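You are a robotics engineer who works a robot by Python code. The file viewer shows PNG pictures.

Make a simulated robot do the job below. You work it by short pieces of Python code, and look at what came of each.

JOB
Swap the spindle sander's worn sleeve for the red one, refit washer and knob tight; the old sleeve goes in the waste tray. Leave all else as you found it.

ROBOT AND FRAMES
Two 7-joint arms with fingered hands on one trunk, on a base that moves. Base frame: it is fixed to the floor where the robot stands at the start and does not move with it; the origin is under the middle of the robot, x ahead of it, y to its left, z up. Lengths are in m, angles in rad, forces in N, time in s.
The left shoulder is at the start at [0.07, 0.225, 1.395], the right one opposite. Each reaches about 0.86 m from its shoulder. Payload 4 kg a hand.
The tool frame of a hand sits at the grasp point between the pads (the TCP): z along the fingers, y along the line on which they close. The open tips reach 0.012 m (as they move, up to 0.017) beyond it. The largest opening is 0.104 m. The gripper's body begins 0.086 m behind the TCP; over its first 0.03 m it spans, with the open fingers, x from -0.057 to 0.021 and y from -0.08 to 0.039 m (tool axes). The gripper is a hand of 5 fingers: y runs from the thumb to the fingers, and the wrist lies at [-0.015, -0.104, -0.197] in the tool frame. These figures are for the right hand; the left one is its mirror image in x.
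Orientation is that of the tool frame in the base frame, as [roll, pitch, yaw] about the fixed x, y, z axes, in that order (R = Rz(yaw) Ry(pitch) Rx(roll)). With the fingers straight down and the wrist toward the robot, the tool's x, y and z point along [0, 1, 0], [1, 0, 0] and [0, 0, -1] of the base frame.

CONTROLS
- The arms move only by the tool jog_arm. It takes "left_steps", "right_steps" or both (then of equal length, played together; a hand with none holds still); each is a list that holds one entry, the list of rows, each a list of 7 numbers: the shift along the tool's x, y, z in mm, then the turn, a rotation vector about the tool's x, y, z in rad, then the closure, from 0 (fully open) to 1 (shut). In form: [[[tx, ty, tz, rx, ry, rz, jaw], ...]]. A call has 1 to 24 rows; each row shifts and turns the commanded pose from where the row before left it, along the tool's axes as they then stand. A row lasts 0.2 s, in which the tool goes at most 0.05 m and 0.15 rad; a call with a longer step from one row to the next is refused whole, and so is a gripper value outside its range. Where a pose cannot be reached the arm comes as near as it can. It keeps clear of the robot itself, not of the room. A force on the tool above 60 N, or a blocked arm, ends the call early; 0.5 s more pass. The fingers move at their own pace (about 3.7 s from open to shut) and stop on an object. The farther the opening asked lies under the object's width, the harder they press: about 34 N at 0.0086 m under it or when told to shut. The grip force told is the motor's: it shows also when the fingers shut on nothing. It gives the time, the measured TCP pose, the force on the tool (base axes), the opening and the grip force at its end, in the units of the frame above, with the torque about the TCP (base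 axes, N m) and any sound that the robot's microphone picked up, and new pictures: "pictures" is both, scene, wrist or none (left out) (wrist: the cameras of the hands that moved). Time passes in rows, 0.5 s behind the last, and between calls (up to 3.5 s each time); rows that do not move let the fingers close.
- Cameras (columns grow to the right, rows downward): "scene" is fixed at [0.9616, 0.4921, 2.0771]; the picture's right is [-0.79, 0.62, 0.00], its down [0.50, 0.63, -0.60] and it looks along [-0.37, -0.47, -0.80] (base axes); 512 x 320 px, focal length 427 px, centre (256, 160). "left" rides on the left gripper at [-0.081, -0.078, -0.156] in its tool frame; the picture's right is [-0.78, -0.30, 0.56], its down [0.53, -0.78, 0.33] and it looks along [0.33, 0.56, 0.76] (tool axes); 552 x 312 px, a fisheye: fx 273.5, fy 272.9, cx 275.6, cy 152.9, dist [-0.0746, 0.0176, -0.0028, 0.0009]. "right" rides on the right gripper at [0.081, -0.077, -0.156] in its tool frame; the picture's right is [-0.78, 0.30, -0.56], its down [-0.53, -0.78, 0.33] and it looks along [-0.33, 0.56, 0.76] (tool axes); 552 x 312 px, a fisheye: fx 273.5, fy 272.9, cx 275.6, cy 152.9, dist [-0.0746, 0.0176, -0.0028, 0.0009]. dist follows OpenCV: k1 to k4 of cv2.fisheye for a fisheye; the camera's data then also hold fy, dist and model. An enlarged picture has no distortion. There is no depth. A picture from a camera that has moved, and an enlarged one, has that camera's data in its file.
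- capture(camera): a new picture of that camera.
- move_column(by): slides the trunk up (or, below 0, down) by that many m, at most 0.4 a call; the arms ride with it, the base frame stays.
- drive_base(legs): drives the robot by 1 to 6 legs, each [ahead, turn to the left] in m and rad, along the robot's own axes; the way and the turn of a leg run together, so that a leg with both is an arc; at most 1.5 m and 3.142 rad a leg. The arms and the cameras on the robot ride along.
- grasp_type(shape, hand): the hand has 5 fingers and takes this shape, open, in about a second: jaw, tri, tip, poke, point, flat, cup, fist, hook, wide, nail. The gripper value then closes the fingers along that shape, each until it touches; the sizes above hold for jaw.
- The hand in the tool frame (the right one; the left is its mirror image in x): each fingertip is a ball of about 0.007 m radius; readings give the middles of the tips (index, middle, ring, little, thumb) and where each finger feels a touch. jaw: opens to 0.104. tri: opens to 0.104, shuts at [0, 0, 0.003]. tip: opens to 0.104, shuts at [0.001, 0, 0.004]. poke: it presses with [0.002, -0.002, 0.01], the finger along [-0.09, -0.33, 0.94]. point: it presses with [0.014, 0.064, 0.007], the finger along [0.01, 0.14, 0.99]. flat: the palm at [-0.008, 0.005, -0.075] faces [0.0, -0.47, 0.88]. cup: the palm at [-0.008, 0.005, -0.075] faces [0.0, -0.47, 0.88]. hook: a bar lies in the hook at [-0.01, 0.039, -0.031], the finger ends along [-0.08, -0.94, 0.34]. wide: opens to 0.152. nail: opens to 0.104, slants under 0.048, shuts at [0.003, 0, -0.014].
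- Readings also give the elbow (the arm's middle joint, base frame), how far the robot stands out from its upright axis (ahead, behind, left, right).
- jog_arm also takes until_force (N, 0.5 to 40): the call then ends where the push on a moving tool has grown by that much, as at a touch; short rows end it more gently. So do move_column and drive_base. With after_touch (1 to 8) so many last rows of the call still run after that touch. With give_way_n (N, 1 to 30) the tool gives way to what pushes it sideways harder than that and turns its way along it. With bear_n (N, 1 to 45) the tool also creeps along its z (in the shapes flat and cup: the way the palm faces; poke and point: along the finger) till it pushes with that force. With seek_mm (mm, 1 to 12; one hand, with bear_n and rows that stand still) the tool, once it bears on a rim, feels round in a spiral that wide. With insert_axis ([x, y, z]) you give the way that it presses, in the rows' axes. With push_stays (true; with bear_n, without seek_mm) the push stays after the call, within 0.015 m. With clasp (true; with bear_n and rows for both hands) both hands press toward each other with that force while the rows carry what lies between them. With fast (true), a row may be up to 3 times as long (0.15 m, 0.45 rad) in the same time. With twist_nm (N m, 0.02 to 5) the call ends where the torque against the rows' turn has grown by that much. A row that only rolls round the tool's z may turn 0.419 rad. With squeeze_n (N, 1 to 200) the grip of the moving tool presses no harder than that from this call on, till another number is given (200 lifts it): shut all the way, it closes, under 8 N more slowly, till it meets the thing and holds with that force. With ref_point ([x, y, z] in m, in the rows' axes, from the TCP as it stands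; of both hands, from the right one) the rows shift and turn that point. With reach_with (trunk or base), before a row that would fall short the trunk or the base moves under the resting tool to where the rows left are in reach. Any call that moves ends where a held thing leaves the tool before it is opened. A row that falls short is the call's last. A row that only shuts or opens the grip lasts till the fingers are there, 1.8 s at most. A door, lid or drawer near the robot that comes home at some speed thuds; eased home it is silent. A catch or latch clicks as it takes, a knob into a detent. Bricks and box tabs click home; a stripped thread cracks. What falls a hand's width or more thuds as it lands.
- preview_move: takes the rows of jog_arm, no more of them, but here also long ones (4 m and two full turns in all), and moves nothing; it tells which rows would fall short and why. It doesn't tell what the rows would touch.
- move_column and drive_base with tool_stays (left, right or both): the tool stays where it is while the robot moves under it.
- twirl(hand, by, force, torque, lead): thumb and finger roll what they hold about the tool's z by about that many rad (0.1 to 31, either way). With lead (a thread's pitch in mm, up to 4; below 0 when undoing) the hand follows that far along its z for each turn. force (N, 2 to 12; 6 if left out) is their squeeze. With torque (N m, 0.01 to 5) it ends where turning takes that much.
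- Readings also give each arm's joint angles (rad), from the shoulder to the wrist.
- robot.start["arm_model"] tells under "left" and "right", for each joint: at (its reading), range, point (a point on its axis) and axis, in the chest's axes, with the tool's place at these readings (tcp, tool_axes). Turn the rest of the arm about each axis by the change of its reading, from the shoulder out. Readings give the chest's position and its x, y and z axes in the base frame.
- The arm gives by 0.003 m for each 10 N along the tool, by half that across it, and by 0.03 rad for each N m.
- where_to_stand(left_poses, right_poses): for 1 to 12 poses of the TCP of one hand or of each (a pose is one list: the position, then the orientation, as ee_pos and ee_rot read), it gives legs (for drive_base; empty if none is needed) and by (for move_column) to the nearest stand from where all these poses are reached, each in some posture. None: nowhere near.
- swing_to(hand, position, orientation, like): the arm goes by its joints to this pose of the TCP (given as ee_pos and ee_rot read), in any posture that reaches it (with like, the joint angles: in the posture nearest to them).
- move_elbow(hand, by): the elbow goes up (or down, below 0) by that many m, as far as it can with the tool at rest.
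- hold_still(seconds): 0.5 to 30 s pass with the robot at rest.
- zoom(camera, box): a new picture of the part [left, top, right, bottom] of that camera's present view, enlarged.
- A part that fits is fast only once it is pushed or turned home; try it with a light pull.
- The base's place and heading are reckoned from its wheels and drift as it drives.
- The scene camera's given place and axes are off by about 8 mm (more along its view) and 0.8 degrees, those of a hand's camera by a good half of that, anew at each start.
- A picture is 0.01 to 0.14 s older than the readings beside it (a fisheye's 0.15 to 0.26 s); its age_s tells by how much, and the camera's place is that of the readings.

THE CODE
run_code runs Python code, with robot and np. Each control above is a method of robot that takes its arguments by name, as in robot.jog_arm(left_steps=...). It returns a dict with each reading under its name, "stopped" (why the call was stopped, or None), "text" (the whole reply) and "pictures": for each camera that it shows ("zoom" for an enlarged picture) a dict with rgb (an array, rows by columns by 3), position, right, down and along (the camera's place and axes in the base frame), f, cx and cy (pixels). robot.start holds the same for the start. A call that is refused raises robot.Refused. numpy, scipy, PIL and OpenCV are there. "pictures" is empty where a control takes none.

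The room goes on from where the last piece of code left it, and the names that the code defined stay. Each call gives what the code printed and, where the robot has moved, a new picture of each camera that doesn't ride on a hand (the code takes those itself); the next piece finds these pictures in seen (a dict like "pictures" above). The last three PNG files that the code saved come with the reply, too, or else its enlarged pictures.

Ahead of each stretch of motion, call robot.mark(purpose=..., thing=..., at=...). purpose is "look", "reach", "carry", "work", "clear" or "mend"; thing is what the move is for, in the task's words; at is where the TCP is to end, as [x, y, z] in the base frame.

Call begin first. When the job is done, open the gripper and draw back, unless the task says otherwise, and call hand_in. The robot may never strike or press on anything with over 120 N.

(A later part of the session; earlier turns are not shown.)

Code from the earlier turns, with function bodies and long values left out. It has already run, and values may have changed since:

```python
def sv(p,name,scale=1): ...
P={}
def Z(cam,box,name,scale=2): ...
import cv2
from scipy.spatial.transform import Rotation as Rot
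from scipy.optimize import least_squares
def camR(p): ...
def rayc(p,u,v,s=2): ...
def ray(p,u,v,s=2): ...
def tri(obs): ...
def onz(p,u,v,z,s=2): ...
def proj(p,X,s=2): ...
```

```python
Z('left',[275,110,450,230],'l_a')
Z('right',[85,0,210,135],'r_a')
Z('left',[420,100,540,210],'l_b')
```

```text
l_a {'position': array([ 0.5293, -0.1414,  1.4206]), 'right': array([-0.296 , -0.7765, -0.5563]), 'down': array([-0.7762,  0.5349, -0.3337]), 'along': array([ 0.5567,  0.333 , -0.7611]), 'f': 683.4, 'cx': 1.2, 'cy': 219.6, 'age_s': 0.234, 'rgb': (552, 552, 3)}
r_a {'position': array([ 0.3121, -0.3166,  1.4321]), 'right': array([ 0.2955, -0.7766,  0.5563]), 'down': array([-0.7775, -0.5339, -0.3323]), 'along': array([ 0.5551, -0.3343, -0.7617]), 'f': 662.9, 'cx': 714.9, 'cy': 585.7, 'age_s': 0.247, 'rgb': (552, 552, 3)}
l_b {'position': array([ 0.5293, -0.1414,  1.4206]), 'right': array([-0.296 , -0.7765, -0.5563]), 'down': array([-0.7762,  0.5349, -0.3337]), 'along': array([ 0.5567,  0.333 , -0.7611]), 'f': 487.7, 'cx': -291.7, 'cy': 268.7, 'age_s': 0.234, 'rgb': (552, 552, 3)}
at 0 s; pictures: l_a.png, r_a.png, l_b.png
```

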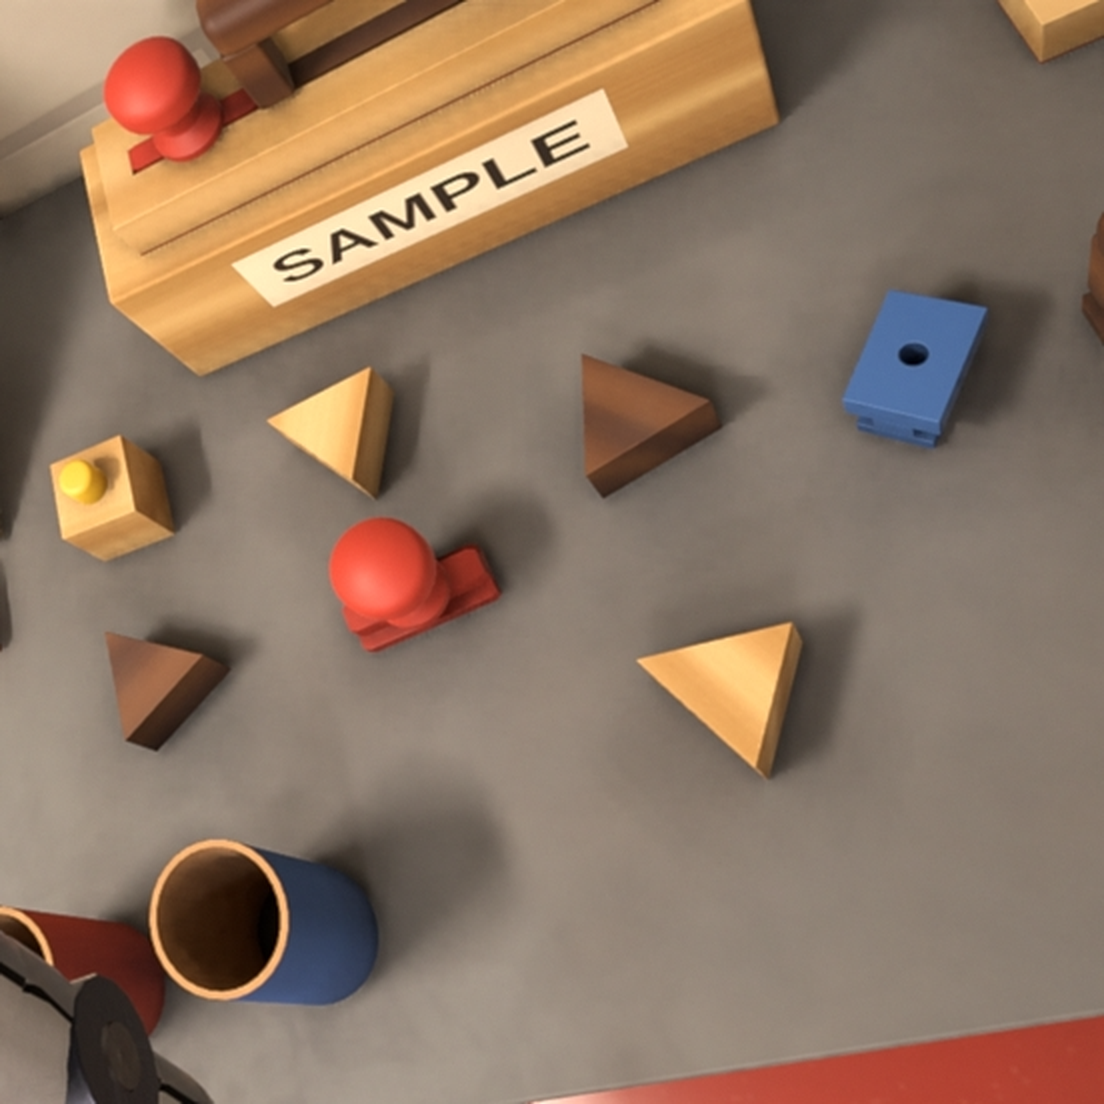

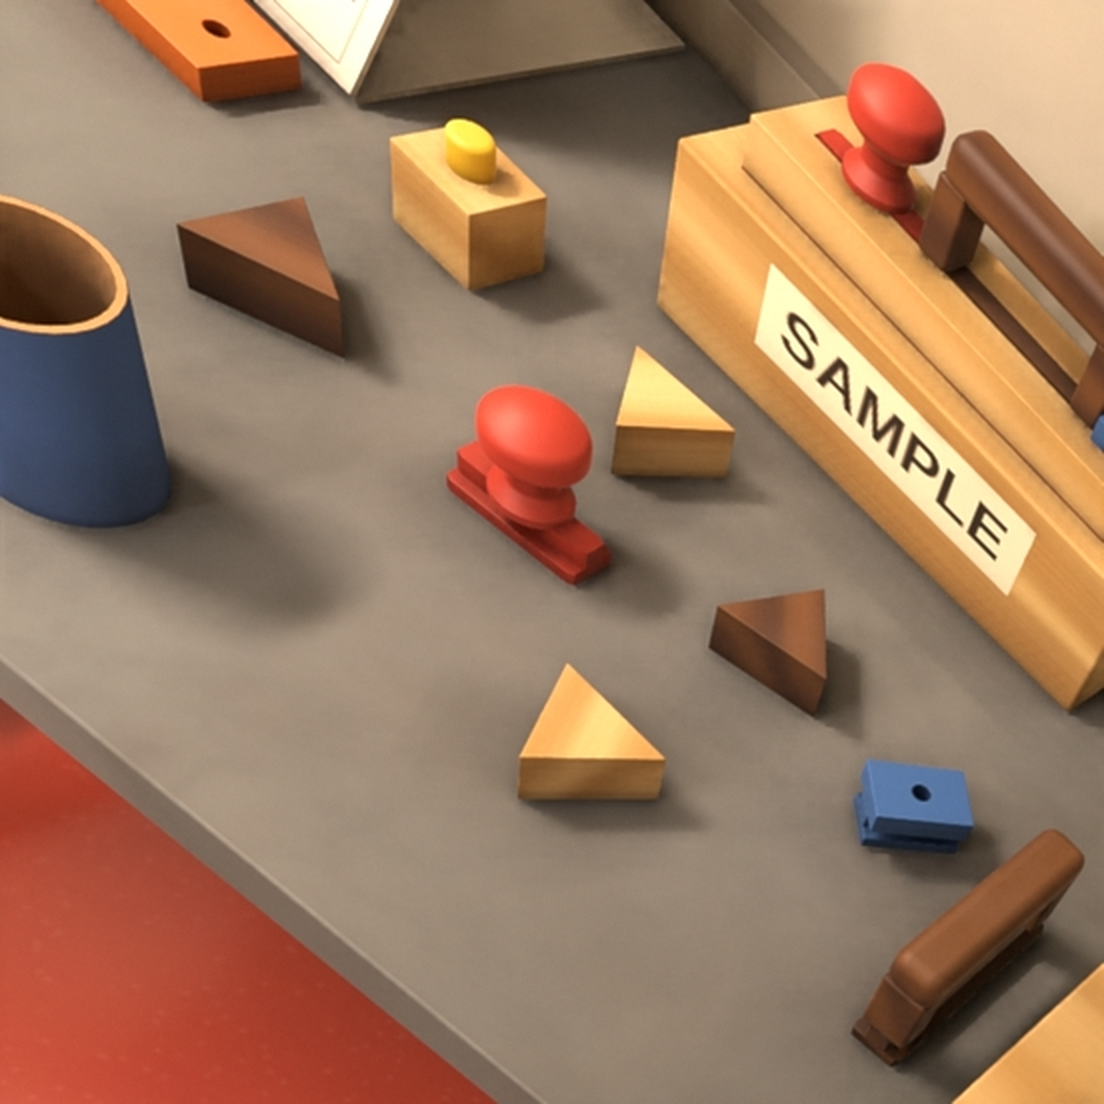

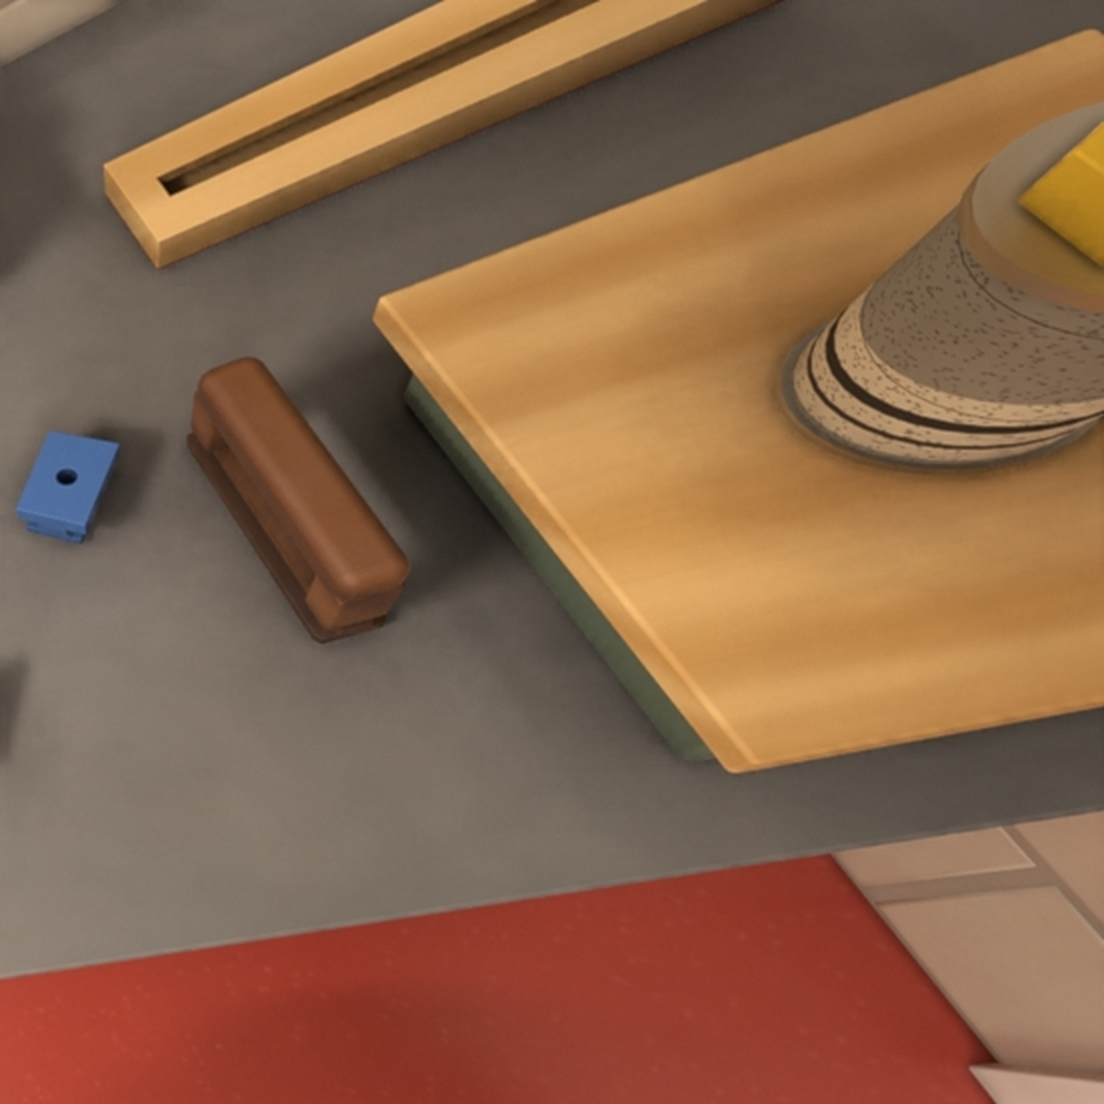

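```python
OBS={
'T1a':[('s_a',476,432),('l_a',792,622),('r_a',665,759)],
'T1b':[('s_a',603,444),('l_a',756,768),('r_a',520,757)],
'T1c':[('s_a',521,537),('l_a',637,661),('r_a',568,663)],
'T2a':[('s_a',267,510),('l_a',710,402),('r_a',826,680)],
'T2b':[('s_a',340,599),('l_a',588,476),('r_a',718,605)],
'T2c':[('s_a',208,617),('l_a',582,353),('r_a',824,589)],
'T3a':[('s_b',198,146),('l_a',371,367),('r_a',734,431)],
'T3b':[('s_b',337,142),('l_a',354,482),('r_a',616,426)],
'T3c':[('s_b',258,259),('l_a',267,422),('r_a',637,346)],
'T4a':[('s_b',556,277),('l_a',202,654),('r_a',339,298)],
'T4b':[('s_b',670,353),('l_a',126,740),('r_a',177,224)],
'T4c':[('s_b',538,414),('l_a',106,632),('r_a',304,197)],
'bh':[('s_a',235,373),('l_a',913,354),('r_a',921,792),('r_all',263,24),('l_b',66,477)],
'Ra':[('s_c',301,616),('l_b',104,166)],
'Rb':[('s_c',420,567),('l_b',159,241),('r_all',541,56)],
'Rc':[('s_c',171,263),('l_knob',683,750)],
'Rd':[('s_c',284,224),('l_knob',741,789)],
'Sfl':[('s_c',579,366),('l_b',384,297),('r_all',523,153)],
'Snl':[('l_b',757,764),('r_all',208,449)],
'Sfr':[('s_knob',124,384),('r_knob',1006,698),('l_knob',887,829)],
'Snr':[('s_knob',722,179),('r_all',593,779)],
'B1':[('s_a',608,481),('l_a',769,779),('r_a',519,798)],
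'B2':[('s_b',166,439),('l_a',201,376),('r_a',658,302)],
'B3':[('s_b',674,380),('l_a',157,750),('r_a',189,288)],
'knob':[('s_knob',456,201),('r_knob',757,430),('l_knob',981,885)],
'blue':[('s_red',380.5,174),('l_red',626,487),('r_red',684,930)],
}
LEVEL=[[k for k in OBS if k[0]=='T'],['Ra','Rb','Rc','Rd'],['B1','B2','B3']]
CAL={c:np.zeros(6) for c in 'slr'}
def corr(name,cal=None):
    cal=cal or CAL
    p=dict(P[name]); e=cal[name[0]]; R=camR(p); R2=R@Rot.from_rotvec(e[3:]).as_matrix()
    p['position']=np.array(p['position'])+R@e[:3]; p['right'],p['down'],p['along']=R2.T
    return p
def BA(verbose=True):
    global CAL,PTS
    keys=list(OBS)
    x0=np.concatenate([CAL[c] for c in 'slr']+[tri(OBS[k])[0] for k in keys])
    pre={k:[(o[0],rayc(P[o[0]],o[1],o[2])) for o in OBS[k]] for k in keys}
    names=set(o[0] for k in keys for o in OBS[k]); R0={n:camR(P[n]) for n in names}
    def f(x):
        cal={c:x[6*i:6*i+6] for i,c in enumerate('slr')}
        X={k:x[18+3*i:21+3*i] for i,k in enumerate(keys)}
        dR={c:Rot.from_rotvec(cal[c][3:]).as_matrix() for c in 'slr'}
        cam={n:(np.array(P[n]['position'])+R0[n]@cal[n[0]][:3],R0[n]@dR[n[0]]) for n in names}
        r=[]
        for k in keys:
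            for n,d in pre[k]:
                v=(X[k]-cam[n][0])@cam[n][1]; L=np.linalg.norm(v)
                r+=list((v-L*d)/(0.0012 if k[0]=='S' else 0.0005))
        for c in 'slr':
            s=1 if c=='s' else 0.55
            r+=list(cal[c][:3]/(np.array([0.005,0.005,0.008])*s))+list(cal[c][3:]/(0.009*s))
        for g in LEVEL:
            z=np.array([X[k][2] for k in g]); r+=list((z-z.mean())/0.0003)
        return np.array(r)
    s=least_squares(f,x0,loss='soft_l1',f_scale=2,x_scale=0.01)
    CAL={c:s.x[6*i:6*i+6] for i,c in enumerate('slr')}
    PTS={k:s.x[18+3*i:21+3*i] for i,k in enumerate(keys)}
    cov=np.linalg.inv(s.jac.T@s.jac); sd=np.sqrt(np.diag(cov))
    if verbose:
        print(CAL)
        for i,k in enumerate(keys): print(k,PTS[k],'sd',sd[18+3*i:21+3*i],'res',1000*ctri(OBS[k])[1])
def ctri(obs): return tri([(corr(o[0]),)+tuple(o[1:]) for o in obs])
def cz(n,u,v,z): return onz(corr(n),u,v,z)
BA()
```

```text
{'s': array([ 0.0063, -0.0011, -0.0013, -0.0035,  0.0036, -0.0018]), 'l': array([ 0.0016, -0.0005, -0.0001,  0.0011, -0.0027,  0.0037]), 'r': array([ 0.0002, -0.0016,  0.001 ,  0.0001,  0.0009,  0.0023])}
T1a [ 0.6619 -0.1619  0.8904] sd [0.003  0.0024 0.0049] res [0.1967 0.1427 0.2747]
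T1b [ 0.6252 -0.1259  0.8904] sd [0.0029 0.0024 0.0049] res [0.1088 0.2934 0.1944]
T1c [ 0.6747 -0.112   0.8903] sd [0.003  0.0024 0.0049] res [0.3129 0.148  0.4543]
T2a [ 0.7461 -0.1841  0.8902] sd [0.0033 0.0025 0.0049] res [0.0482 0.236  0.2828]
T2b [ 0.7449 -0.1332  0.8903] sd [0.0033 0.0025 0.0049] res [0.4258 0.4741 0.4361]
T2c [ 0.7898 -0.1577  0.8904] sd [0.0035 0.0025 0.0049] res [0.4655 0.4412 0.1997]
T3a [ 0.837  -0.085   0.8903] sd [0.0038 0.0027 0.0049] res [0.3804 0.1174 0.4882]
T3b [ 0.7953 -0.0547  0.8902] sd [0.0036 0.0027 0.0049] res [0.502  0.6762 0.2411]
T3c [ 0.8427 -0.0339  0.8902] sd [0.0038 0.0028 0.0049] res [0.2167 0.3482 0.1327]
T4a [0.762  0.0388 0.8904] sd [0.0034 0.0029 0.0049] res [0.2609 0.3303 0.0986]
T4b [0.7456 0.0872 0.8902] sd [0.0034 0.0031 0.0049] res [0.0664 0.2215 0.1575]
T4c [0.7955 0.0767 0.8903] sd [0.0036 0.0031 0.0049] res [0.0272 0.1072 0.0819]
bh [ 0.7234 -0.2449  0.8912] sd [0.0033 0.0025 0.0049] res [0.2595 0.124  0.0789 0.2812 0.2852]
Ra [ 0.8633 -0.3587  0.8865] sd [0.004 0.003 0.005] res [0.0969 0.0969]
Rb [ 0.8077 -0.3485  0.8865] sd [0.0037 0.0029 0.005 ] res [0.2217 0.5697 0.4874]
Rc [ 0.8183 -0.5841  0.8864] sd [0.004  0.0041 0.0051] res [0.3216 0.3216]
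Rd [ 0.7627 -0.5728  0.8865] sd [0.0037 0.004  0.0051] res [0.2911 0.2911]
Sfl [ 0.7042 -0.36    0.9453] sd [0.0033 0.0029 0.0048] res [0.3541 0.6287 0.3099]
Snl [ 0.5204 -0.3216  0.9453] sd [0.0028 0.0027 0.0055] res [0.3158 0.3158]
Sfr [ 0.6673 -0.5342  0.9459] sd [0.0034 0.0038 0.005 ] res [0.0671 0.0275 0.0877]
Snr [ 0.4836 -0.4948  0.9468] sd [0.0029 0.0036 0.0053] res [0.2284 0.2284]
B1 [ 0.6254 -0.1262  0.8615] sd [0.0029 0.0024 0.0051] res [0.2183 0.0731 0.2665]
B2 [ 0.9024 -0.0091  0.8615] sd [0.0042 0.0029 0.0051] res [0.3358 0.5148 0.5914]
B3 [0.7454 0.0867 0.8614] sd [0.0034 0.0031 0.0051] res [0.1731 0.5611 0.5164]
knob [ 0.5946 -0.4279  1.0661] sd [0.0028 0.0029 0.0039] res [0.1793 0.1693 0.307 ]
blue [0.6461 0.0531 0.9489] sd [0.0029 0.0028 0.0045] res [0.5771 0.1851 0.5287]
at 0 s; pictures: none, as the robot has not moved
```

```python
K=PTS['knob']
for uv in [(696,293),(828,339),(886,478),(811,572),(677,528),(618,385)]:
    x=cz('r_knob',*uv,K[2]); d=x-K; print('hex',x,np.hypot(*d[:2]),np.degrees(np.arctan2(d[1],d[0])))
def vert(n,uvtop,uvbot,z):
    x=cz(n,*uvtop,z); c,d=ray(corr(n),*uvbot); t=np.dot((x-c)[:2],d[:2])/np.dot(d[:2],d[:2]); return c+t*d
print('knob bottom',vert('r_knob',(677,528),(617,576),K[2]),vert('r_knob',(618,385),(559,436),K[2]),vert('r_knob',(811,572),(748,619),K[2]))
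def circ(obs,z=None,c=None,r=None,x0=None):
    rs=[ray(corr(n),u,v) for n,pts in obs.items() for u,v in pts]
    def un(x):
        return (x[:2] if c is None else np.array(c[:2])),(x[2] if z is None else z),(x[3] if r is None else r)
    def f(x):
        cc,zz,rr=un(x)
        return np.array([np.linalg.norm((o+d*(zz-o[2])/d[2])[:2]-cc)-rr for o,d in rs])*1000
    s=least_squares(f,np.array(x0,float),x_scale=0.01)
    cc,zz,rr=un(s.x); return np.r_[cc,zz,rr],np.abs(s.fun).max()
print('hole',circ({'r_knob':[(745,391),(720,420),(770,470),(795,440),(783,405),(733,455)]},z=K[2],x0=[*K,0.005]))
print('washer top',circ({'r_knob':[(640,309),(580,328),(535,378),(516,445),(535,530),(590,603),(660,648),(725,664),(790,645),(835,600),(853,540)]},c=K,x0=[*K,0.03]))
print('washer bot',circ({'r_knob':[(499,455),(520,545),(575,617),(650,665),(715,677)]},c=K,x0=[*K,0.03]))
print('washer top s',circ({'s_knob':[(363,258),(377,224),(400,316),(460,331),(530,313),(570,270),(576,238),(545,192)]},c=K,x0=[*K,0.03]))
print('flange',circ({'r_knob':[(266,670),(280,605),(290,755),(350,825),(430,856),(500,843)]},c=K,x0=[K[0],K[1],0.95,0.03]))
print('red top',circ({'s_red':[(432,403),(589,403),(510,328),(510,479),(455,350),(566,350)],'r_red':[(468,783),(500,767),(560,778),(602,822),(575,840),(510,826)],'l_red':[(240,463),(300,487),(335,560)]},x0=[0.63,0.13,0.95,0.028]))
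print('blue top',circ({'l_red':[(506,487),(746,487),(622,348),(630,627),(540,385),(712,588)],'s_red':[(305,174),(456,174),(381,105),(380,243)]},x0=[0.64,0.05,0.95,0.028]))
print('blue in',circ({'l_red':[(518,487),(733,487),(622,361),(630,612)]},z=0.949,x0=[0.64,0.05,0.95,0.028]))
print('tray corners')
print(ctri([('s_knob',50,172),('r_tray',950,420)]),ctri([('s_knob',518,18),('r_tray',675,982)]))
for uv in [(600,82),(950,420),(675,982),(235,615)]: print(cz('r_tray',*uv,0.905))
for uv in [(565,175),(850,445),(605,930)]: print('floor',cz('r_tray',*uv,0.865))
print('wall',cz('s_c',0,141,0.8615),cz('s_c',420,6,0.8615),cz('s_knob',654,16,0.8615),cz('l_knob',806,590,0.8615))
print('edge',cz('s_a',650,120,0.8615),cz('s_a',930,638,0.8615),cz('s_red',790,638,0.8615))
print('door floor',cz('scene0',475,374,0),cz('scene0',720,274,0))
print('handle',ctri([('r_all',250,215),('l_b',365,575)]),ctri([('r_all',410,85),('l_b',235,378)]))
```

```text
hex [ 0.609  -0.4105  1.0661] 0.02255795751145914 50.45556223560798
hex [ 0.6165 -0.432   1.0661] 0.022248876905934353 -10.52961289454821
hex [ 0.601  -0.4492  1.0661] 0.022225978572988817 -73.17502768757919
hex [ 0.5788 -0.4441  1.0661] 0.022621323713499973 -134.29134164164464
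hex [ 0.5719 -0.4229  1.0661] 0.02322118116344984 167.67183184367124
hex [ 0.5869 -0.4061  1.0661] 0.023132151878352554 109.5014286943269
knob bottom [ 0.5718 -0.4231  1.0476] [ 0.5869 -0.4061  1.0475] [ 0.5786 -0.4444  1.0473]
hole (array([ 0.5947, -0.4279,  1.0661,  0.0065]), np.float64(0.31476342007565744))
washer top (array([ 0.5946, -0.4279,  1.0456,  0.0289]), np.float64(0.34932086786161265))
washer bot (array([ 0.5946, -0.4279,  1.0416,  0.0298]), np.float64(0.20625121959008327))
washer top s (array([ 0.5946, -0.4279,  1.0453,  0.029 ]), np.float64(0.7563444999824122))
flange (array([ 0.5946, -0.4279,  0.9504,  0.0295]), np.float64(0.561265100827716))
red top (array([0.6637, 0.149 , 0.95  , 0.0271]), np.float64(1.586908989757059))
blue top (array([0.6466, 0.053 , 0.95  , 0.027 ]), np.float64(0.23636350002524328))
blue in (array([0.6467, 0.0534, 0.949 , 0.0242]), np.float64(0.07553772943914155))
tray corners
(array([ 0.6307, -0.6691,  0.9011]), array([0.0004, 0.0004])) (array([ 0.4793, -0.6357,  0.9044]), array([0.0024, 0.0024]))
[ 0.6541 -0.5512  0.905 ]
[ 0.6286 -0.667   0.905 ]
[ 0.4804 -0.6379  0.905 ]
[ 0.5035 -0.5178  0.905 ]
floor [ 0.6522 -0.569   0.865 ]
floor [ 0.6309 -0.6671  0.865 ]
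floor [ 0.4959 -0.6414  0.865 ]
wall [ 0.8497 -0.737   0.8615] [ 0.6306 -0.6871  0.8615] [ 0.425  -0.6465  0.8615] [ 0.8975 -0.7452  0.8615]
edge [ 0.5066 -0.2628  0.8615] [0.5662 0.0105 0.8615] [0.617  0.252  0.8615]
door floor [ 0.2054 -0.6146  0.    ] [-0.6252 -0.4375  0.    ]
handle (array([ 0.617 , -0.2891,  0.9309]), array([0.0016, 0.0016])) (array([ 0.7085, -0.3085,  0.9345]), array([0.0009, 0.0009]))
at 0 s; pictures: none, as the robot has not moved
```

```python
from scipy.spatial.transform import Slerp
LAST=dict(robot.start)
def Rpsi(deg): return Rot.from_euler('xyz',[np.pi,0,np.pi/2+np.radians(deg)])
def pose(h='right',r=None):
    r=r or LAST
    return np.array(r[h+'_ee_pos'],float),Rot.from_euler('xyz',r[h+'_ee_rot'])
def torows(p,R,seq):
    rows=[]
    for q,S,j in seq:
        q=np.array(q,float)
        rows.append([*map(float,1000*R.inv().apply(q-p)),*map(float,(R.inv()*S).as_rotvec()),float(j)]); p,R=q,S
    return rows
def prev(seq,h='right'):
    r=robot.preview_move(**{h+'_steps':[torows(*pose(h),seq)]}); return r
g=np.array([K[0],K[1],1.06])
r=prev([(g+[0,0,0.06],Rpsi(-42),0),(g,Rpsi(-42),0)]+[(g,Rpsi(a),0) for a in range(-22,200,20)])
print(r)
r=prev([(g+[0,0,0.06],Rpsi(-42),0),(g,Rpsi(-42),0)]+[(g,Rpsi(a),0) for a in range(-62,-200,-20)])
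print(r['text'])
r=prev([(g+[0,0,0.06],Rpsi(-12),0),([0.57,-0.59,1.12],Rpsi(-25),0),([0.57,-0.59,0.935],Rpsi(-25),0)])
print(r['text'])
e=lambda a:list(Rpsi(a).as_euler('xyz'))
print(robot.where_to_stand(right_poses=[[*g,*e(-42)],[*g,*e(78)],[0.57,-0.59,0.935,*e(-25)],[0.664,0.149,0.93,*e(30)]])['text'])
```

```text
{'stopped': None, 'text': 'right hand would fall short: row 9, 10, 11, 12, 13, 14 (row 9: the arm is stretched; short by 0.001 m and 0.052 rad; the last pose is in reach with the trunk moved by -0.1 m; with reach_with the robot looks for a place from which the rows are in reach)\nright fingertips at the last pose, as now bent (base frame): [[0.541, -0.451, 1.057], [0.535, -0.436, 1.056], [0.53, -0.419, 1.06], [0.527, -0.404, 1.079], [0.651, -0.41, 1.058]]', 'right hand would fall short': 'row 9, 10, 11, 12, 13, 14 (row 9: the arm is stretched; short by 0.001 m and 0.052 rad; the last pose is in reach with the trunk moved by -0.1 m; with reach_with the robot looks for a place from which the rows are in reach)', 'right fingertips at the last pose, as now bent (base frame)': [[0.541, -0.451, 1.057], [0.535, -0.436, 1.056], [0.53, -0.419, 1.06], [0.527, -0.404, 1.079], [0.651, -0.41, 1.058]], 'pictures': {}}
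right hand would fall short: row 8, 9 (row 8: the arm is stretched; short by 0.002 m and 0.14 rad; no clear posture reaches the last pose from here; it does with the base 0.1 m ahead and 0.0 to the left; it does with the tool turned by [-0.017, -0.524, 0.0] rad about the base axes; with reach_with the robot looks for a place from which the rows are in reach)
right fingertips at the last pose, as now bent (base frame): [[0.536, -0.432, 1.057], [0.536, -0.415, 1.056], [0.536, -0.398, 1.06], [0.539, -0.383, 1.079], [0.653, -0.43, 1.058]]
every row is in reach
right fingertips at the last pose, as now bent (base frame): [[0.625, -0.609, 0.933], [0.618, -0.625, 0.932], [0.611, -0.64, 0.936], [0.603, -0.653, 0.955], [0.516, -0.565, 0.934]]
legs: [[0.15, 0.0]]
by: -0.1
at 0 s; pictures: scene
```

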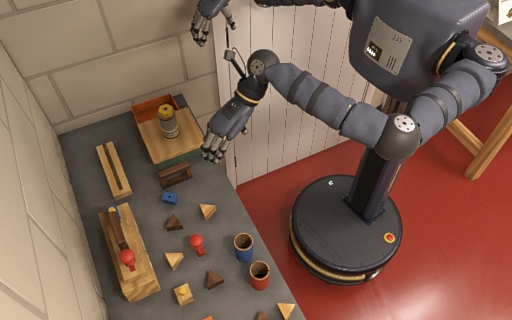

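```python
AM=robot.start['arm_model']
def fk(q,h='right',chest=None):
    m=AM[h]; chest=np.array(LAST['chest position']) if chest is None else np.array(chest)
    R=np.eye(3);t=np.zeros(3);pts=[]
    for i in range(7):
        p=np.array(m['point'][i]);a=np.array(m['axis'][i]);a=a/np.linalg.norm(a)
        pts.append(R@p+t+chest)
        Ri=Rot.from_rotvec(a*(q[i]-m['at'][i])).as_matrix()
        t=R@(p-Ri@p)+t;R=R@Ri
    return R@np.array(m['tcp'])+t+chest,R@np.array(m['tool_axes']).T,np.array(pts)
def ik(p,Rt,q0,h='right',chest=None,w=0.003):
    rg=np.array(AM[h]['range']);q0=np.clip(q0,rg[:,0]+0.031,rg[:,1]-0.031)
    def f(q):
        a,B,_=fk(q,h,chest); return np.r_[a-p,0.3*(Rot.from_matrix(B)*Rt.inv()).as_rotvec(),w*(q-q0)]
    s=least_squares(f,q0,bounds=(rg[:,0]+0.03,rg[:,1]-0.03)); return s.x,np.linalg.norm(s.fun[:6])
nw=np.array([0.208,0.978,0])
def wd(p): return np.dot(nw,p)+0.55
q=np.array(LAST['right_joint angles']);p0,R0=pose()
def sim(p0,a0,p1,a1,q,n=6,chest=None):
    for s in np.linspace(0,1,n+1)[1:]:
        p=p0+(np.array(p1)-p0)*s;a=a0+(a1-a0)*s
        q,er=ik(p,Rpsi(a),q,chest=chest);pt=fk(q,chest=chest)[2]
        print(p,round(a),'err %.3f'%er,q.round(2),'elbow',pt[3].round(3),'wall %.3f %.3f'%(wd(pt[3]),wd(pt[5])))
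    return q
q1=sim(p0,0,g,-102,q);q2=sim(g,-102,g,78,q1);q3=sim(g,78,g,-25,q2,3);q4=sim(g,-25,[0.57,-0.59,1.12],-25,q3,3);q5=sim(np.array([0.57,-0.59,1.12]),-25,[0.57,-0.59,0.935],-25,q4,3)
for a in [0,15,30,45]:
    print(a,robot.where_to_stand(right_poses=[[0.664,0.149,0.93,*e(a)]])['text'].replace('\n',' '))
for a in [-30,-50]:
    print('L',a,robot.where_to_stand(left_poses=[[0.664,0.149,0.93,*e(0)],[*g,*e(a)],[g[0],g[1],1.14,*e(a)]],right_poses=[[*g,*e(-42)],[*g,*e(78)],[0.57,-0.59,0.935,*e(-25)]])['text'].replace('\n',' '))
Z('scene',[150,0,400,200],'s_wall')
```

```text
[ 0.4243 -0.4031  1.2394] -17 err 0.000 [ 0.18  1.03  0.31  2.29  0.92 -1.82  0.68] elbow [ 0.117 -0.511  1.237] wall 0.075 0.238
[ 0.4584 -0.408   1.2035] -34 err 0.000 [ 0.32  0.95  0.04  2.21  0.63 -1.89  0.91] elbow [ 0.148 -0.493  1.219] wall 0.098 0.271
[ 0.4924 -0.413   1.1677] -51 err 0.000 [ 0.44  0.83 -0.16  2.05  0.37 -1.97  1.1 ] elbow [ 0.183 -0.466  1.199] wall 0.133 0.303
[ 0.5265 -0.418   1.1318] -68 err 0.000 [ 0.62  0.84 -0.46  1.83  0.34 -1.98  1.45] elbow [ 0.217 -0.463  1.22 ] wall 0.142 0.329
[ 0.5605 -0.4229  1.0959] -85 err 0.000 [ 0.81  0.77 -0.72  1.54  0.38 -1.98  1.75] elbow [ 0.258 -0.445  1.236] wall 0.168 0.348
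[ 0.5946 -0.4279  1.06  ] -102 err 0.000 [ 0.91  0.59 -0.73  1.15  0.3  -1.96  1.91] elbow [ 0.301 -0.396  1.233] wall 0.225 0.360
[ 0.5946 -0.4279  1.06  ] -72 err 0.000 [ 0.81  0.77 -0.78  1.43  0.38 -1.72  1.59] elbow [ 0.258 -0.443  1.235] wall 0.170 0.338
[ 0.5946 -0.4279  1.06  ] -42 err 0.000 [ 0.74  0.94 -0.79  1.57  0.52 -1.37  1.21] elbow [ 0.218 -0.483  1.252] wall 0.123 0.294
[ 0.5946 -0.4279  1.06  ] -12 err 0.000 [ 0.7   1.07 -0.79  1.56  0.81 -1.01  0.67] elbow [ 0.191 -0.506  1.273] wall 0.094 0.240
[ 0.5946 -0.4279  1.06  ] 18 err 0.000 [ 0.69  1.06 -0.7   1.39  1.29 -0.92 -0.19] elbow [ 0.191 -0.505  1.27 ] wall 0.096 0.190
[ 0.5946 -0.4279  1.06  ] 48 err 0.000 [ 0.78  0.93 -0.62  1.1   1.59 -1.2  -0.98] elbow [ 0.227 -0.482  1.26 ] wall 0.126 0.157
[ 0.5946 -0.4279  1.06  ] 78 err 0.000 [ 1.03  0.75 -0.69  0.66  1.6  -1.57 -1.63] elbow [ 0.292 -0.44   1.279] wall 0.181 0.151
[ 0.5946 -0.4279  1.06  ] 44 err 0.000 [ 0.74  0.94 -0.59  1.15  1.54 -1.17 -0.89] elbow [ 0.22  -0.484  1.256] wall 0.123 0.161
[ 0.5946 -0.4279  1.06  ] 9 err 0.000 [ 0.56  0.98 -0.49  1.46  1.06 -1.01  0.  ] elbow [ 0.186 -0.493  1.241] wall 0.106 0.203
[ 0.5946 -0.4279  1.06  ] -25 err 0.000 [ 0.52  0.86 -0.43  1.58  0.53 -1.27  0.75] elbow [ 0.195 -0.47   1.212] wall 0.131 0.264
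[ 0.5864 -0.4819  1.08  ] -25 err 0.000 [ 0.51  0.96 -0.37  1.54  0.65 -1.22  0.65] elbow [ 0.18  -0.49   1.233] wall 0.108 0.210
[ 0.5782 -0.536   1.1   ] -25 err 0.000 [ 0.51  1.04 -0.31  1.45  0.76 -1.18  0.53] elbow [ 0.17  -0.505  1.252] wall 0.091 0.155
[ 0.57 -0.59  1.12] -25 err 0.000 [ 0.53  1.09 -0.27  1.34  0.87 -1.15  0.38] elbow [ 0.165 -0.515  1.269] wall 0.081 0.100
[ 0.57   -0.59    1.0583] -25 err 0.000 [ 0.46  1.04 -0.29  1.27  0.83 -1.02  0.37] elbow [ 0.163 -0.505  1.248] wall 0.090 0.100
[ 0.57   -0.59    0.9967] -25 err 0.000 [ 0.43  0.96 -0.32  1.15  0.79 -0.89  0.34] elbow [ 0.168 -0.49   1.225] wall 0.105 0.100
[ 0.57  -0.59   0.935] -25 err 0.000 [ 0.44  0.86 -0.35  0.98  0.77 -0.75  0.28] elbow [ 0.18  -0.47   1.203] wall 0.128 0.100
0 legs: [[0.0, 0.785], [0.1061, 0.0], [0.0, -0.785]] by: -0.2
15 legs: [[0.0, 0.464], [0.1677, 0.0], [0.0, -0.464]] by: 0.0
30 legs: [[0.0, 0.464], [0.1677, 0.0], [0.0, -0.464]] by: 0.0
45 legs: [[0.0, 0.464], [0.1677, 0.0], [0.0, -0.464]] by: 0.0
L -30 legs: [[0.0, -0.983], [0.2704, 0.0], [0.0, 0.983]] by: 0.0
L -50 legs: [[0.0, -0.983], [0.2704, 0.0], [0.0, 0.983]] by: 0.0
s_wall {'position': array([0.9616, 0.4921, 2.0771]), 'right': array([-0.7854,  0.619 ,  0.    ]), 'down': array([ 0.4972,  0.6307, -0.5958]), 'along': array([-0.3688, -0.4679, -0.8031]), 'f': 683.9, 'cx': 225.6, 'cy': 256.0, 'age_s': 0.11, 'rgb': (320, 512, 3)}
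at 0 s; pictures: scene, s_wall.png
```

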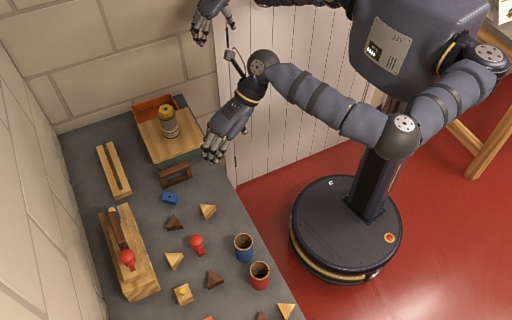

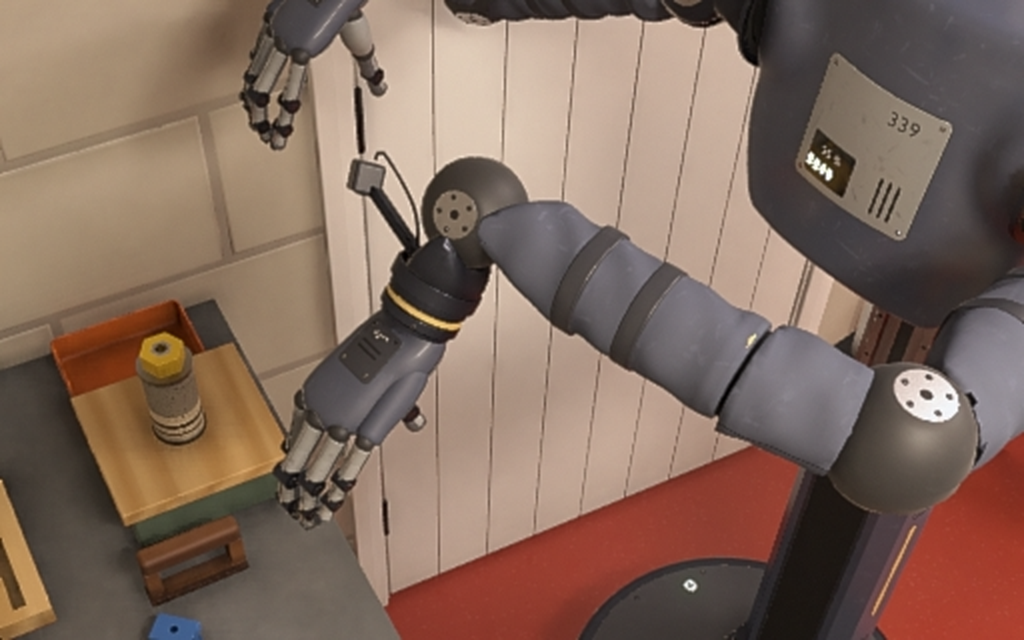

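```python
def prev2(sr,sl):
    return robot.preview_move(right_steps=[torows(*pose('right'),sr)],left_steps=[torows(*pose('left'),sl)])
Lp=np.array([0.42,0.40,1.27])
for a in [20,35,50]:
    r=prev2([(g+[0,0,0.1],Rpsi(-12),0),([0.6,-0.15,1.15],Rpsi(10),0),([0.664,0.149,1.1],Rpsi(a),0),([0.664,0.149,0.93],Rpsi(a),0)],[(Lp,Rpsi(0),0)]*4)
    print(r['text'])
r=prev([([0.664,0.149,1.1],Rpsi(-10),0),([0.664,0.149,0.93],Rpsi(-10),0),([0.664,0.149,1.15],Rpsi(-10),0),([g[0],g[1],1.15],Rpsi(-50),0),([g[0],g[1],1.02],Rpsi(-50),0)],'left');print(r['text'])
```

```text
right hand would fall short: row 4 (row 4: the arm would meet the robot's body; short by 0.05 m and 0.0 rad; the last pose is in reach with the trunk moved by -0.1 m; with reach_with the robot looks for a place from which the rows are in reach)
left fingertips at the last pose, as now bent (base frame): [[0.479, 0.396, 1.267], [0.48, 0.413, 1.266], [0.481, 0.43, 1.27], [0.478, 0.445, 1.289], [0.362, 0.402, 1.268]]
right fingertips at the last pose, as now bent (base frame): [[0.716, 0.174, 0.927], [0.723, 0.159, 0.926], [0.729, 0.143, 0.93], [0.732, 0.128, 0.949], [0.608, 0.129, 0.928]]
right hand would fall short: row 4 (row 4: the arm would meet the robot's body; short by 0.044 m and 0.0 rad; the last pose is in reach with the trunk moved by -0.05 m; with reach_with the robot looks for a place from which the rows are in reach)
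left fingertips at the last pose, as now bent (base frame): [[0.479, 0.396, 1.267], [0.48, 0.413, 1.266], [0.481, 0.43, 1.27], [0.478, 0.445, 1.289], [0.362, 0.402, 1.268]]
right fingertips at the last pose, as now bent (base frame): [[0.708, 0.187, 0.927], [0.719, 0.174, 0.926], [0.728, 0.16, 0.93], [0.735, 0.146, 0.949], [0.616, 0.115, 0.928]]
right hand would fall short: row 4 (row 4: the arm would meet the robot's body; short by 0.069 m and 0.0 rad; the last pose is in reach with the trunk moved by -0.1 m; with reach_with the robot looks for a place from which the rows are in reach)
left fingertips at the last pose, as now bent (base frame): [[0.479, 0.396, 1.267], [0.48, 0.413, 1.266], [0.481, 0.43, 1.27], [0.478, 0.445, 1.289], [0.362, 0.402, 1.268]]
right fingertips at the last pose, as now bent (base frame): [[0.697, 0.197, 0.927], [0.71, 0.187, 0.926], [0.723, 0.176, 0.93], [0.734, 0.165, 0.949], [0.626, 0.104, 0.928]]
left hand would fall short: row 4, 5 (row 4: joint 2 at its end (1 is at the shoulder); short by 0.182 m and 0.227 rad; no clear posture reaches the last pose from here; with reach_with the robot looks for a place from which the rows are in reach)
left fingertips at the last pose, as now bent (base frame): [[0.627, -0.475, 1.017], [0.64, -0.464, 1.016], [0.654, -0.454, 1.02], [0.664, -0.442, 1.039], [0.556, -0.381, 1.018]]
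at 0 s; pictures: scene
```

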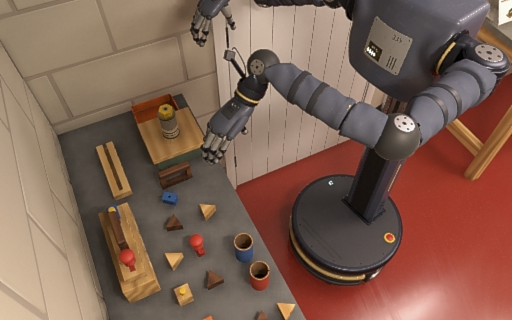

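```python
CMD={'right':[*pose('right'),0.0],'left':[*pose('left'),0.0]}
def show(r,h='right'):
    global LAST
    LAST={**LAST,**{k:v for k,v in r.items()}}
    p,R=pose(h); y=R.apply([0,1,0]); zt=R.apply([0,0,1])
    print('t',r.get('t'),'stop',r['stopped'],'| p',p,'psi %.1f'%np.degrees(np.arctan2(y[1],y[0])),'tilt',zt[:2].round(3),'F',r.get(h+'_wrist_force'),'T',r.get(h+'_ft_torque'),'w',r.get(h+'_gripper_width'),'gf',r.get(h+'_finger_force'),'elbow',r.get(h+'_elbow'),'wall %.3f'%wd(LAST['right_elbow']))
    ex={k:v for k,v in r.items() if k not in robot.start}
    if ex: print('   ',ex)
    return r
def path(h,wps,R1=None,j1=None,vmax=0.035,wmax=0.14,rs=(0,1),js=(0,1),n=None,rad=0.03):
    p0,R0,j0=CMD[h]; R1=R0 if R1 is None else R1; j1=j0 if j1 is None else j1
    W=[np.array(p0,float)]+[np.array(w,float) for w in wps]; pts=[W[0]]
    for i in range(1,len(W)-1):
        a,b,c=W[i-1],W[i],W[i+1]; la,lc=np.linalg.norm(a-b),np.linalg.norm(c-b)
        A=b+(a-b)/la*min(rad,la/2); C=b+(c-b)/lc*min(rad,lc/2)
        pts+=[(1-t)**2*A+2*t*(1-t)*b+t*t*C for t in np.linspace(0,1,9)]
    pts=np.array(pts+[W[-1]]); L=np.r_[0,np.cumsum(np.linalg.norm(np.diff(pts,axis=0),axis=1)+1e-9)]
    rv=(R0.inv()*R1).as_rotvec()
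    def ease(t,a=0.25):
        t=np.clip(t,0,1); v=1/(1-a)
        return np.where(t<a,v*t*t/2/a,np.where(t>1-a,1-v*(1-t)**2/2/a,v*(t-a/2)))
    for N in ([n] if n else range(2,120)):
        t=np.linspace(0,1,N+1); s=ease(t)
        Q=np.stack([np.interp(s*L[-1],L,pts[:,k]) for k in range(3)],1)
        u=ease((t-rs[0])/(rs[1]-rs[0]),0.15); w=np.clip((t-js[0])/(js[1]-js[0]),0,1)
        if np.linalg.norm(np.diff(Q,axis=0),axis=1).max()<=vmax and np.diff(u).max()*np.linalg.norm(rv)<=wmax: break
    return [(Q[i],R0*Rot.from_rotvec(rv*u[i]),j0+(j1-j0)*w[i]) for i in range(1,N+1)]
def run(sr=None,sl=None,**kw):
    S={h:s for h,s in (('right',sr),('left',sl)) if s}
    N=len(next(iter(S.values())))
    for i in range(0,N,24):
        a={h+'_steps':[torows(CMD[h][0],CMD[h][1],s[i:i+24])] for h,s in S.items()}
        r=robot.jog_arm(**a,**kw)
        for h,s in S.items():
            show(r,h); l=s[i:i+24][-1]
            CMD[h]=[*pose(h),l[2]] if (r['stopped'] or 'bear_n' in kw or 'give_way_n' in kw) else [np.array(l[0],float),l[1],l[2]]
        if r['stopped']: break
    return r
def J(w): return float(np.clip(1-w/0.104,0,1))
def tcp_for(c,psi,z,off=(-0.0025,0)):
    p=np.array([c[0],c[1],z])-Rpsi(psi).apply([off[0],off[1],0]); return p
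tg=tcp_for(K,-41.7,1.105)
sq=path('right',[tg+[-0.02,0.003,0.05],tg],Rpsi(-41.7),J(0.066),rad=0.08)
print(len(sq),prev(sq)['text'])
robot.mark(purpose='reach',thing='knob',at=list(map(float,tcp_for(K,-41.7,1.062))))
show(robot.grasp_type(shape='tri',hand='right'))
r=run(sq); print(r['text'])
def cap(c,name):
    p=robot.capture(camera=c)['pictures'][c]; P[name]=p; sv(p,name+'.png',2); return p
def Zat(cam,X,half,name):
    p=robot.capture(camera=cam)['pictures'][cam]; P[cam[0]+'_tmp']=p
    u,v=proj(corr(cam[0]+'_tmp'),np.array(X),1)[0]; H,W=p['rgb'].shape[:2]
    return Z(cam,[int(max(0,u-half)),int(max(0,v-half)),int(min(W,u+half)),int(min(H,v+half))],name)
cap('right','r1'); Zat('right',K-[0,0,0.02],55,'r1k'); Zat('scene',K+[0,0,0.02],40,'s1k')
```

```text
11 every row is in reach
right fingertips at the last pose, as now bent (base frame): [[0.643, -0.46, 1.103], [0.633, -0.473, 1.102], [0.621, -0.486, 1.106], [0.61, -0.496, 1.125], [0.552, -0.387, 1.103]]
t 0.9 stop None | p [ 0.3902 -0.3981  1.2753] psi 0.0 tilt [0.001 0.001] F [0.1, 0.4, 0.0] T [0.0, 0.0, 0.0] w 0.1023 gf 0.0 elbow [0.1047, -0.5184, 1.24] wall 0.065
t 2.0 stop stopped in row 3 (right hand): the arm was blocked; the commanded pose is now the measured one | p [ 0.4034 -0.3983  1.2651] psi -3.5 tilt [-0.007  0.004] F [0.1, 0.2, -0.7] T [0.0, 0.03, -0.02] w 0.0946 gf 8.9 elbow [0.1002, -0.523, 1.2602] wall 0.059
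    {"right joints allow a turn about the tool's z of": [0.698, -2.094], 'the right forearm leant on something, up to 44 N': '', 'hardest press of base, trunk or arm so far': '33 N', 'stops so far': 1, 'stopped in row 3 (right hand)': 'the arm was blocked; the commanded pose is now the measured one'}
t: 2.0
left_ee_pos: [0.6081, -0.0586, 1.2625]
left_ee_rot: [-3.141, 0.0, 1.572]
left_wrist_force: [0.2, 0.1, 0.7]
left_ft_torque: [-0.01, 0.03, -0.04]
left_gripper_width: 0.1036
left_finger_force: 0.1
left_shape: jaw
left_fingertips: [[-0.006, 0.0586, 0.0024], [0.0112, 0.0588, 0.0038], [0.0281, 0.06, -0.0006], [0.0424, 0.0567, -0.0187], [-0.0005, -0.0593, 0.0015]]
left_joint angles: [1.639, 0.12, -1.461, 1.405, 1.0, -1.508, 1.271]
left_elbow: [0.3987, 0.243, 1.419]
right_ee_pos: [0.4034, -0.3983, 1.2651]
right_ee_rot: [-3.134, -0.004, 1.509]
right_wrist_force: [0.1, 0.2, -0.7]
right_ft_torque: [0.0, 0.03, -0.02]
right_gripper_width: 0.0946
right_finger_force: 8.9
right_shape: tri
right_fingertips: [[0.0083, 0.0479, 0.0055], [-0.0096, 0.0514, 0.0054], [-0.0252, -0.0071, -0.0576], [-0.0368, -0.0077, -0.0655], [-0.0003, -0.0411, 0.0063]]
right_joint angles: [0.073, 1.107, 0.499, 2.29, 1.171, -1.754, 0.496]
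right_elbow: [0.1002, -0.523, 1.2602]
right joints allow a turn about the tool's z of: [0.698, -2.094]
the right forearm leant on something, up to 44 N
trunk travel left (down, up): [-0.89, 0.05]
robot x, y, heading: [0.0034, 0.0022, 0.001]
stands out: [0.684, 0.27, 0.31, 0.601]
chest position: [0.0025, 0.0014, 1.3952]
chest axes: [[1.0, 0.0001, -0.0005], [-0.0001, 1.0, -0.0009], [0.0005, 0.0009, 1.0]]
hardest press of base, trunk or arm so far: 33 N
stops so far: 1
stopped in row 3 (right hand): the arm was blocked; the commanded pose is now the measured one
r1k {'position': array([ 0.331 , -0.313 ,  1.4223]), 'right': array([ 0.2528, -0.7961,  0.5498]), 'down': array([-0.8101, -0.4849, -0.3295]), 'along': array([ 0.5289, -0.3621, -0.7675]), 'f': 1283.9, 'cx': 427.6, 'cy': 373.5, 'age_s': 0.239, 'rgb': (552, 552, 3)}
s1k {'position': array([0.9616, 0.4921, 2.0771]), 'right': array([-0.7854,  0.619 ,  0.    ]), 'down': array([ 0.4972,  0.6307, -0.5958]), 'along': array([-0.3688, -0.4679, -0.8031]), 'f': 1709.7, 'cx': 624.0, 'cy': 384.0, 'age_s': 0.102, 'rgb': (320, 512, 3)}
at 2 s; hardest press of base, trunk or arm so far: 33 N; pictures: scene, r1.png, r1k.png, s1k.png
```

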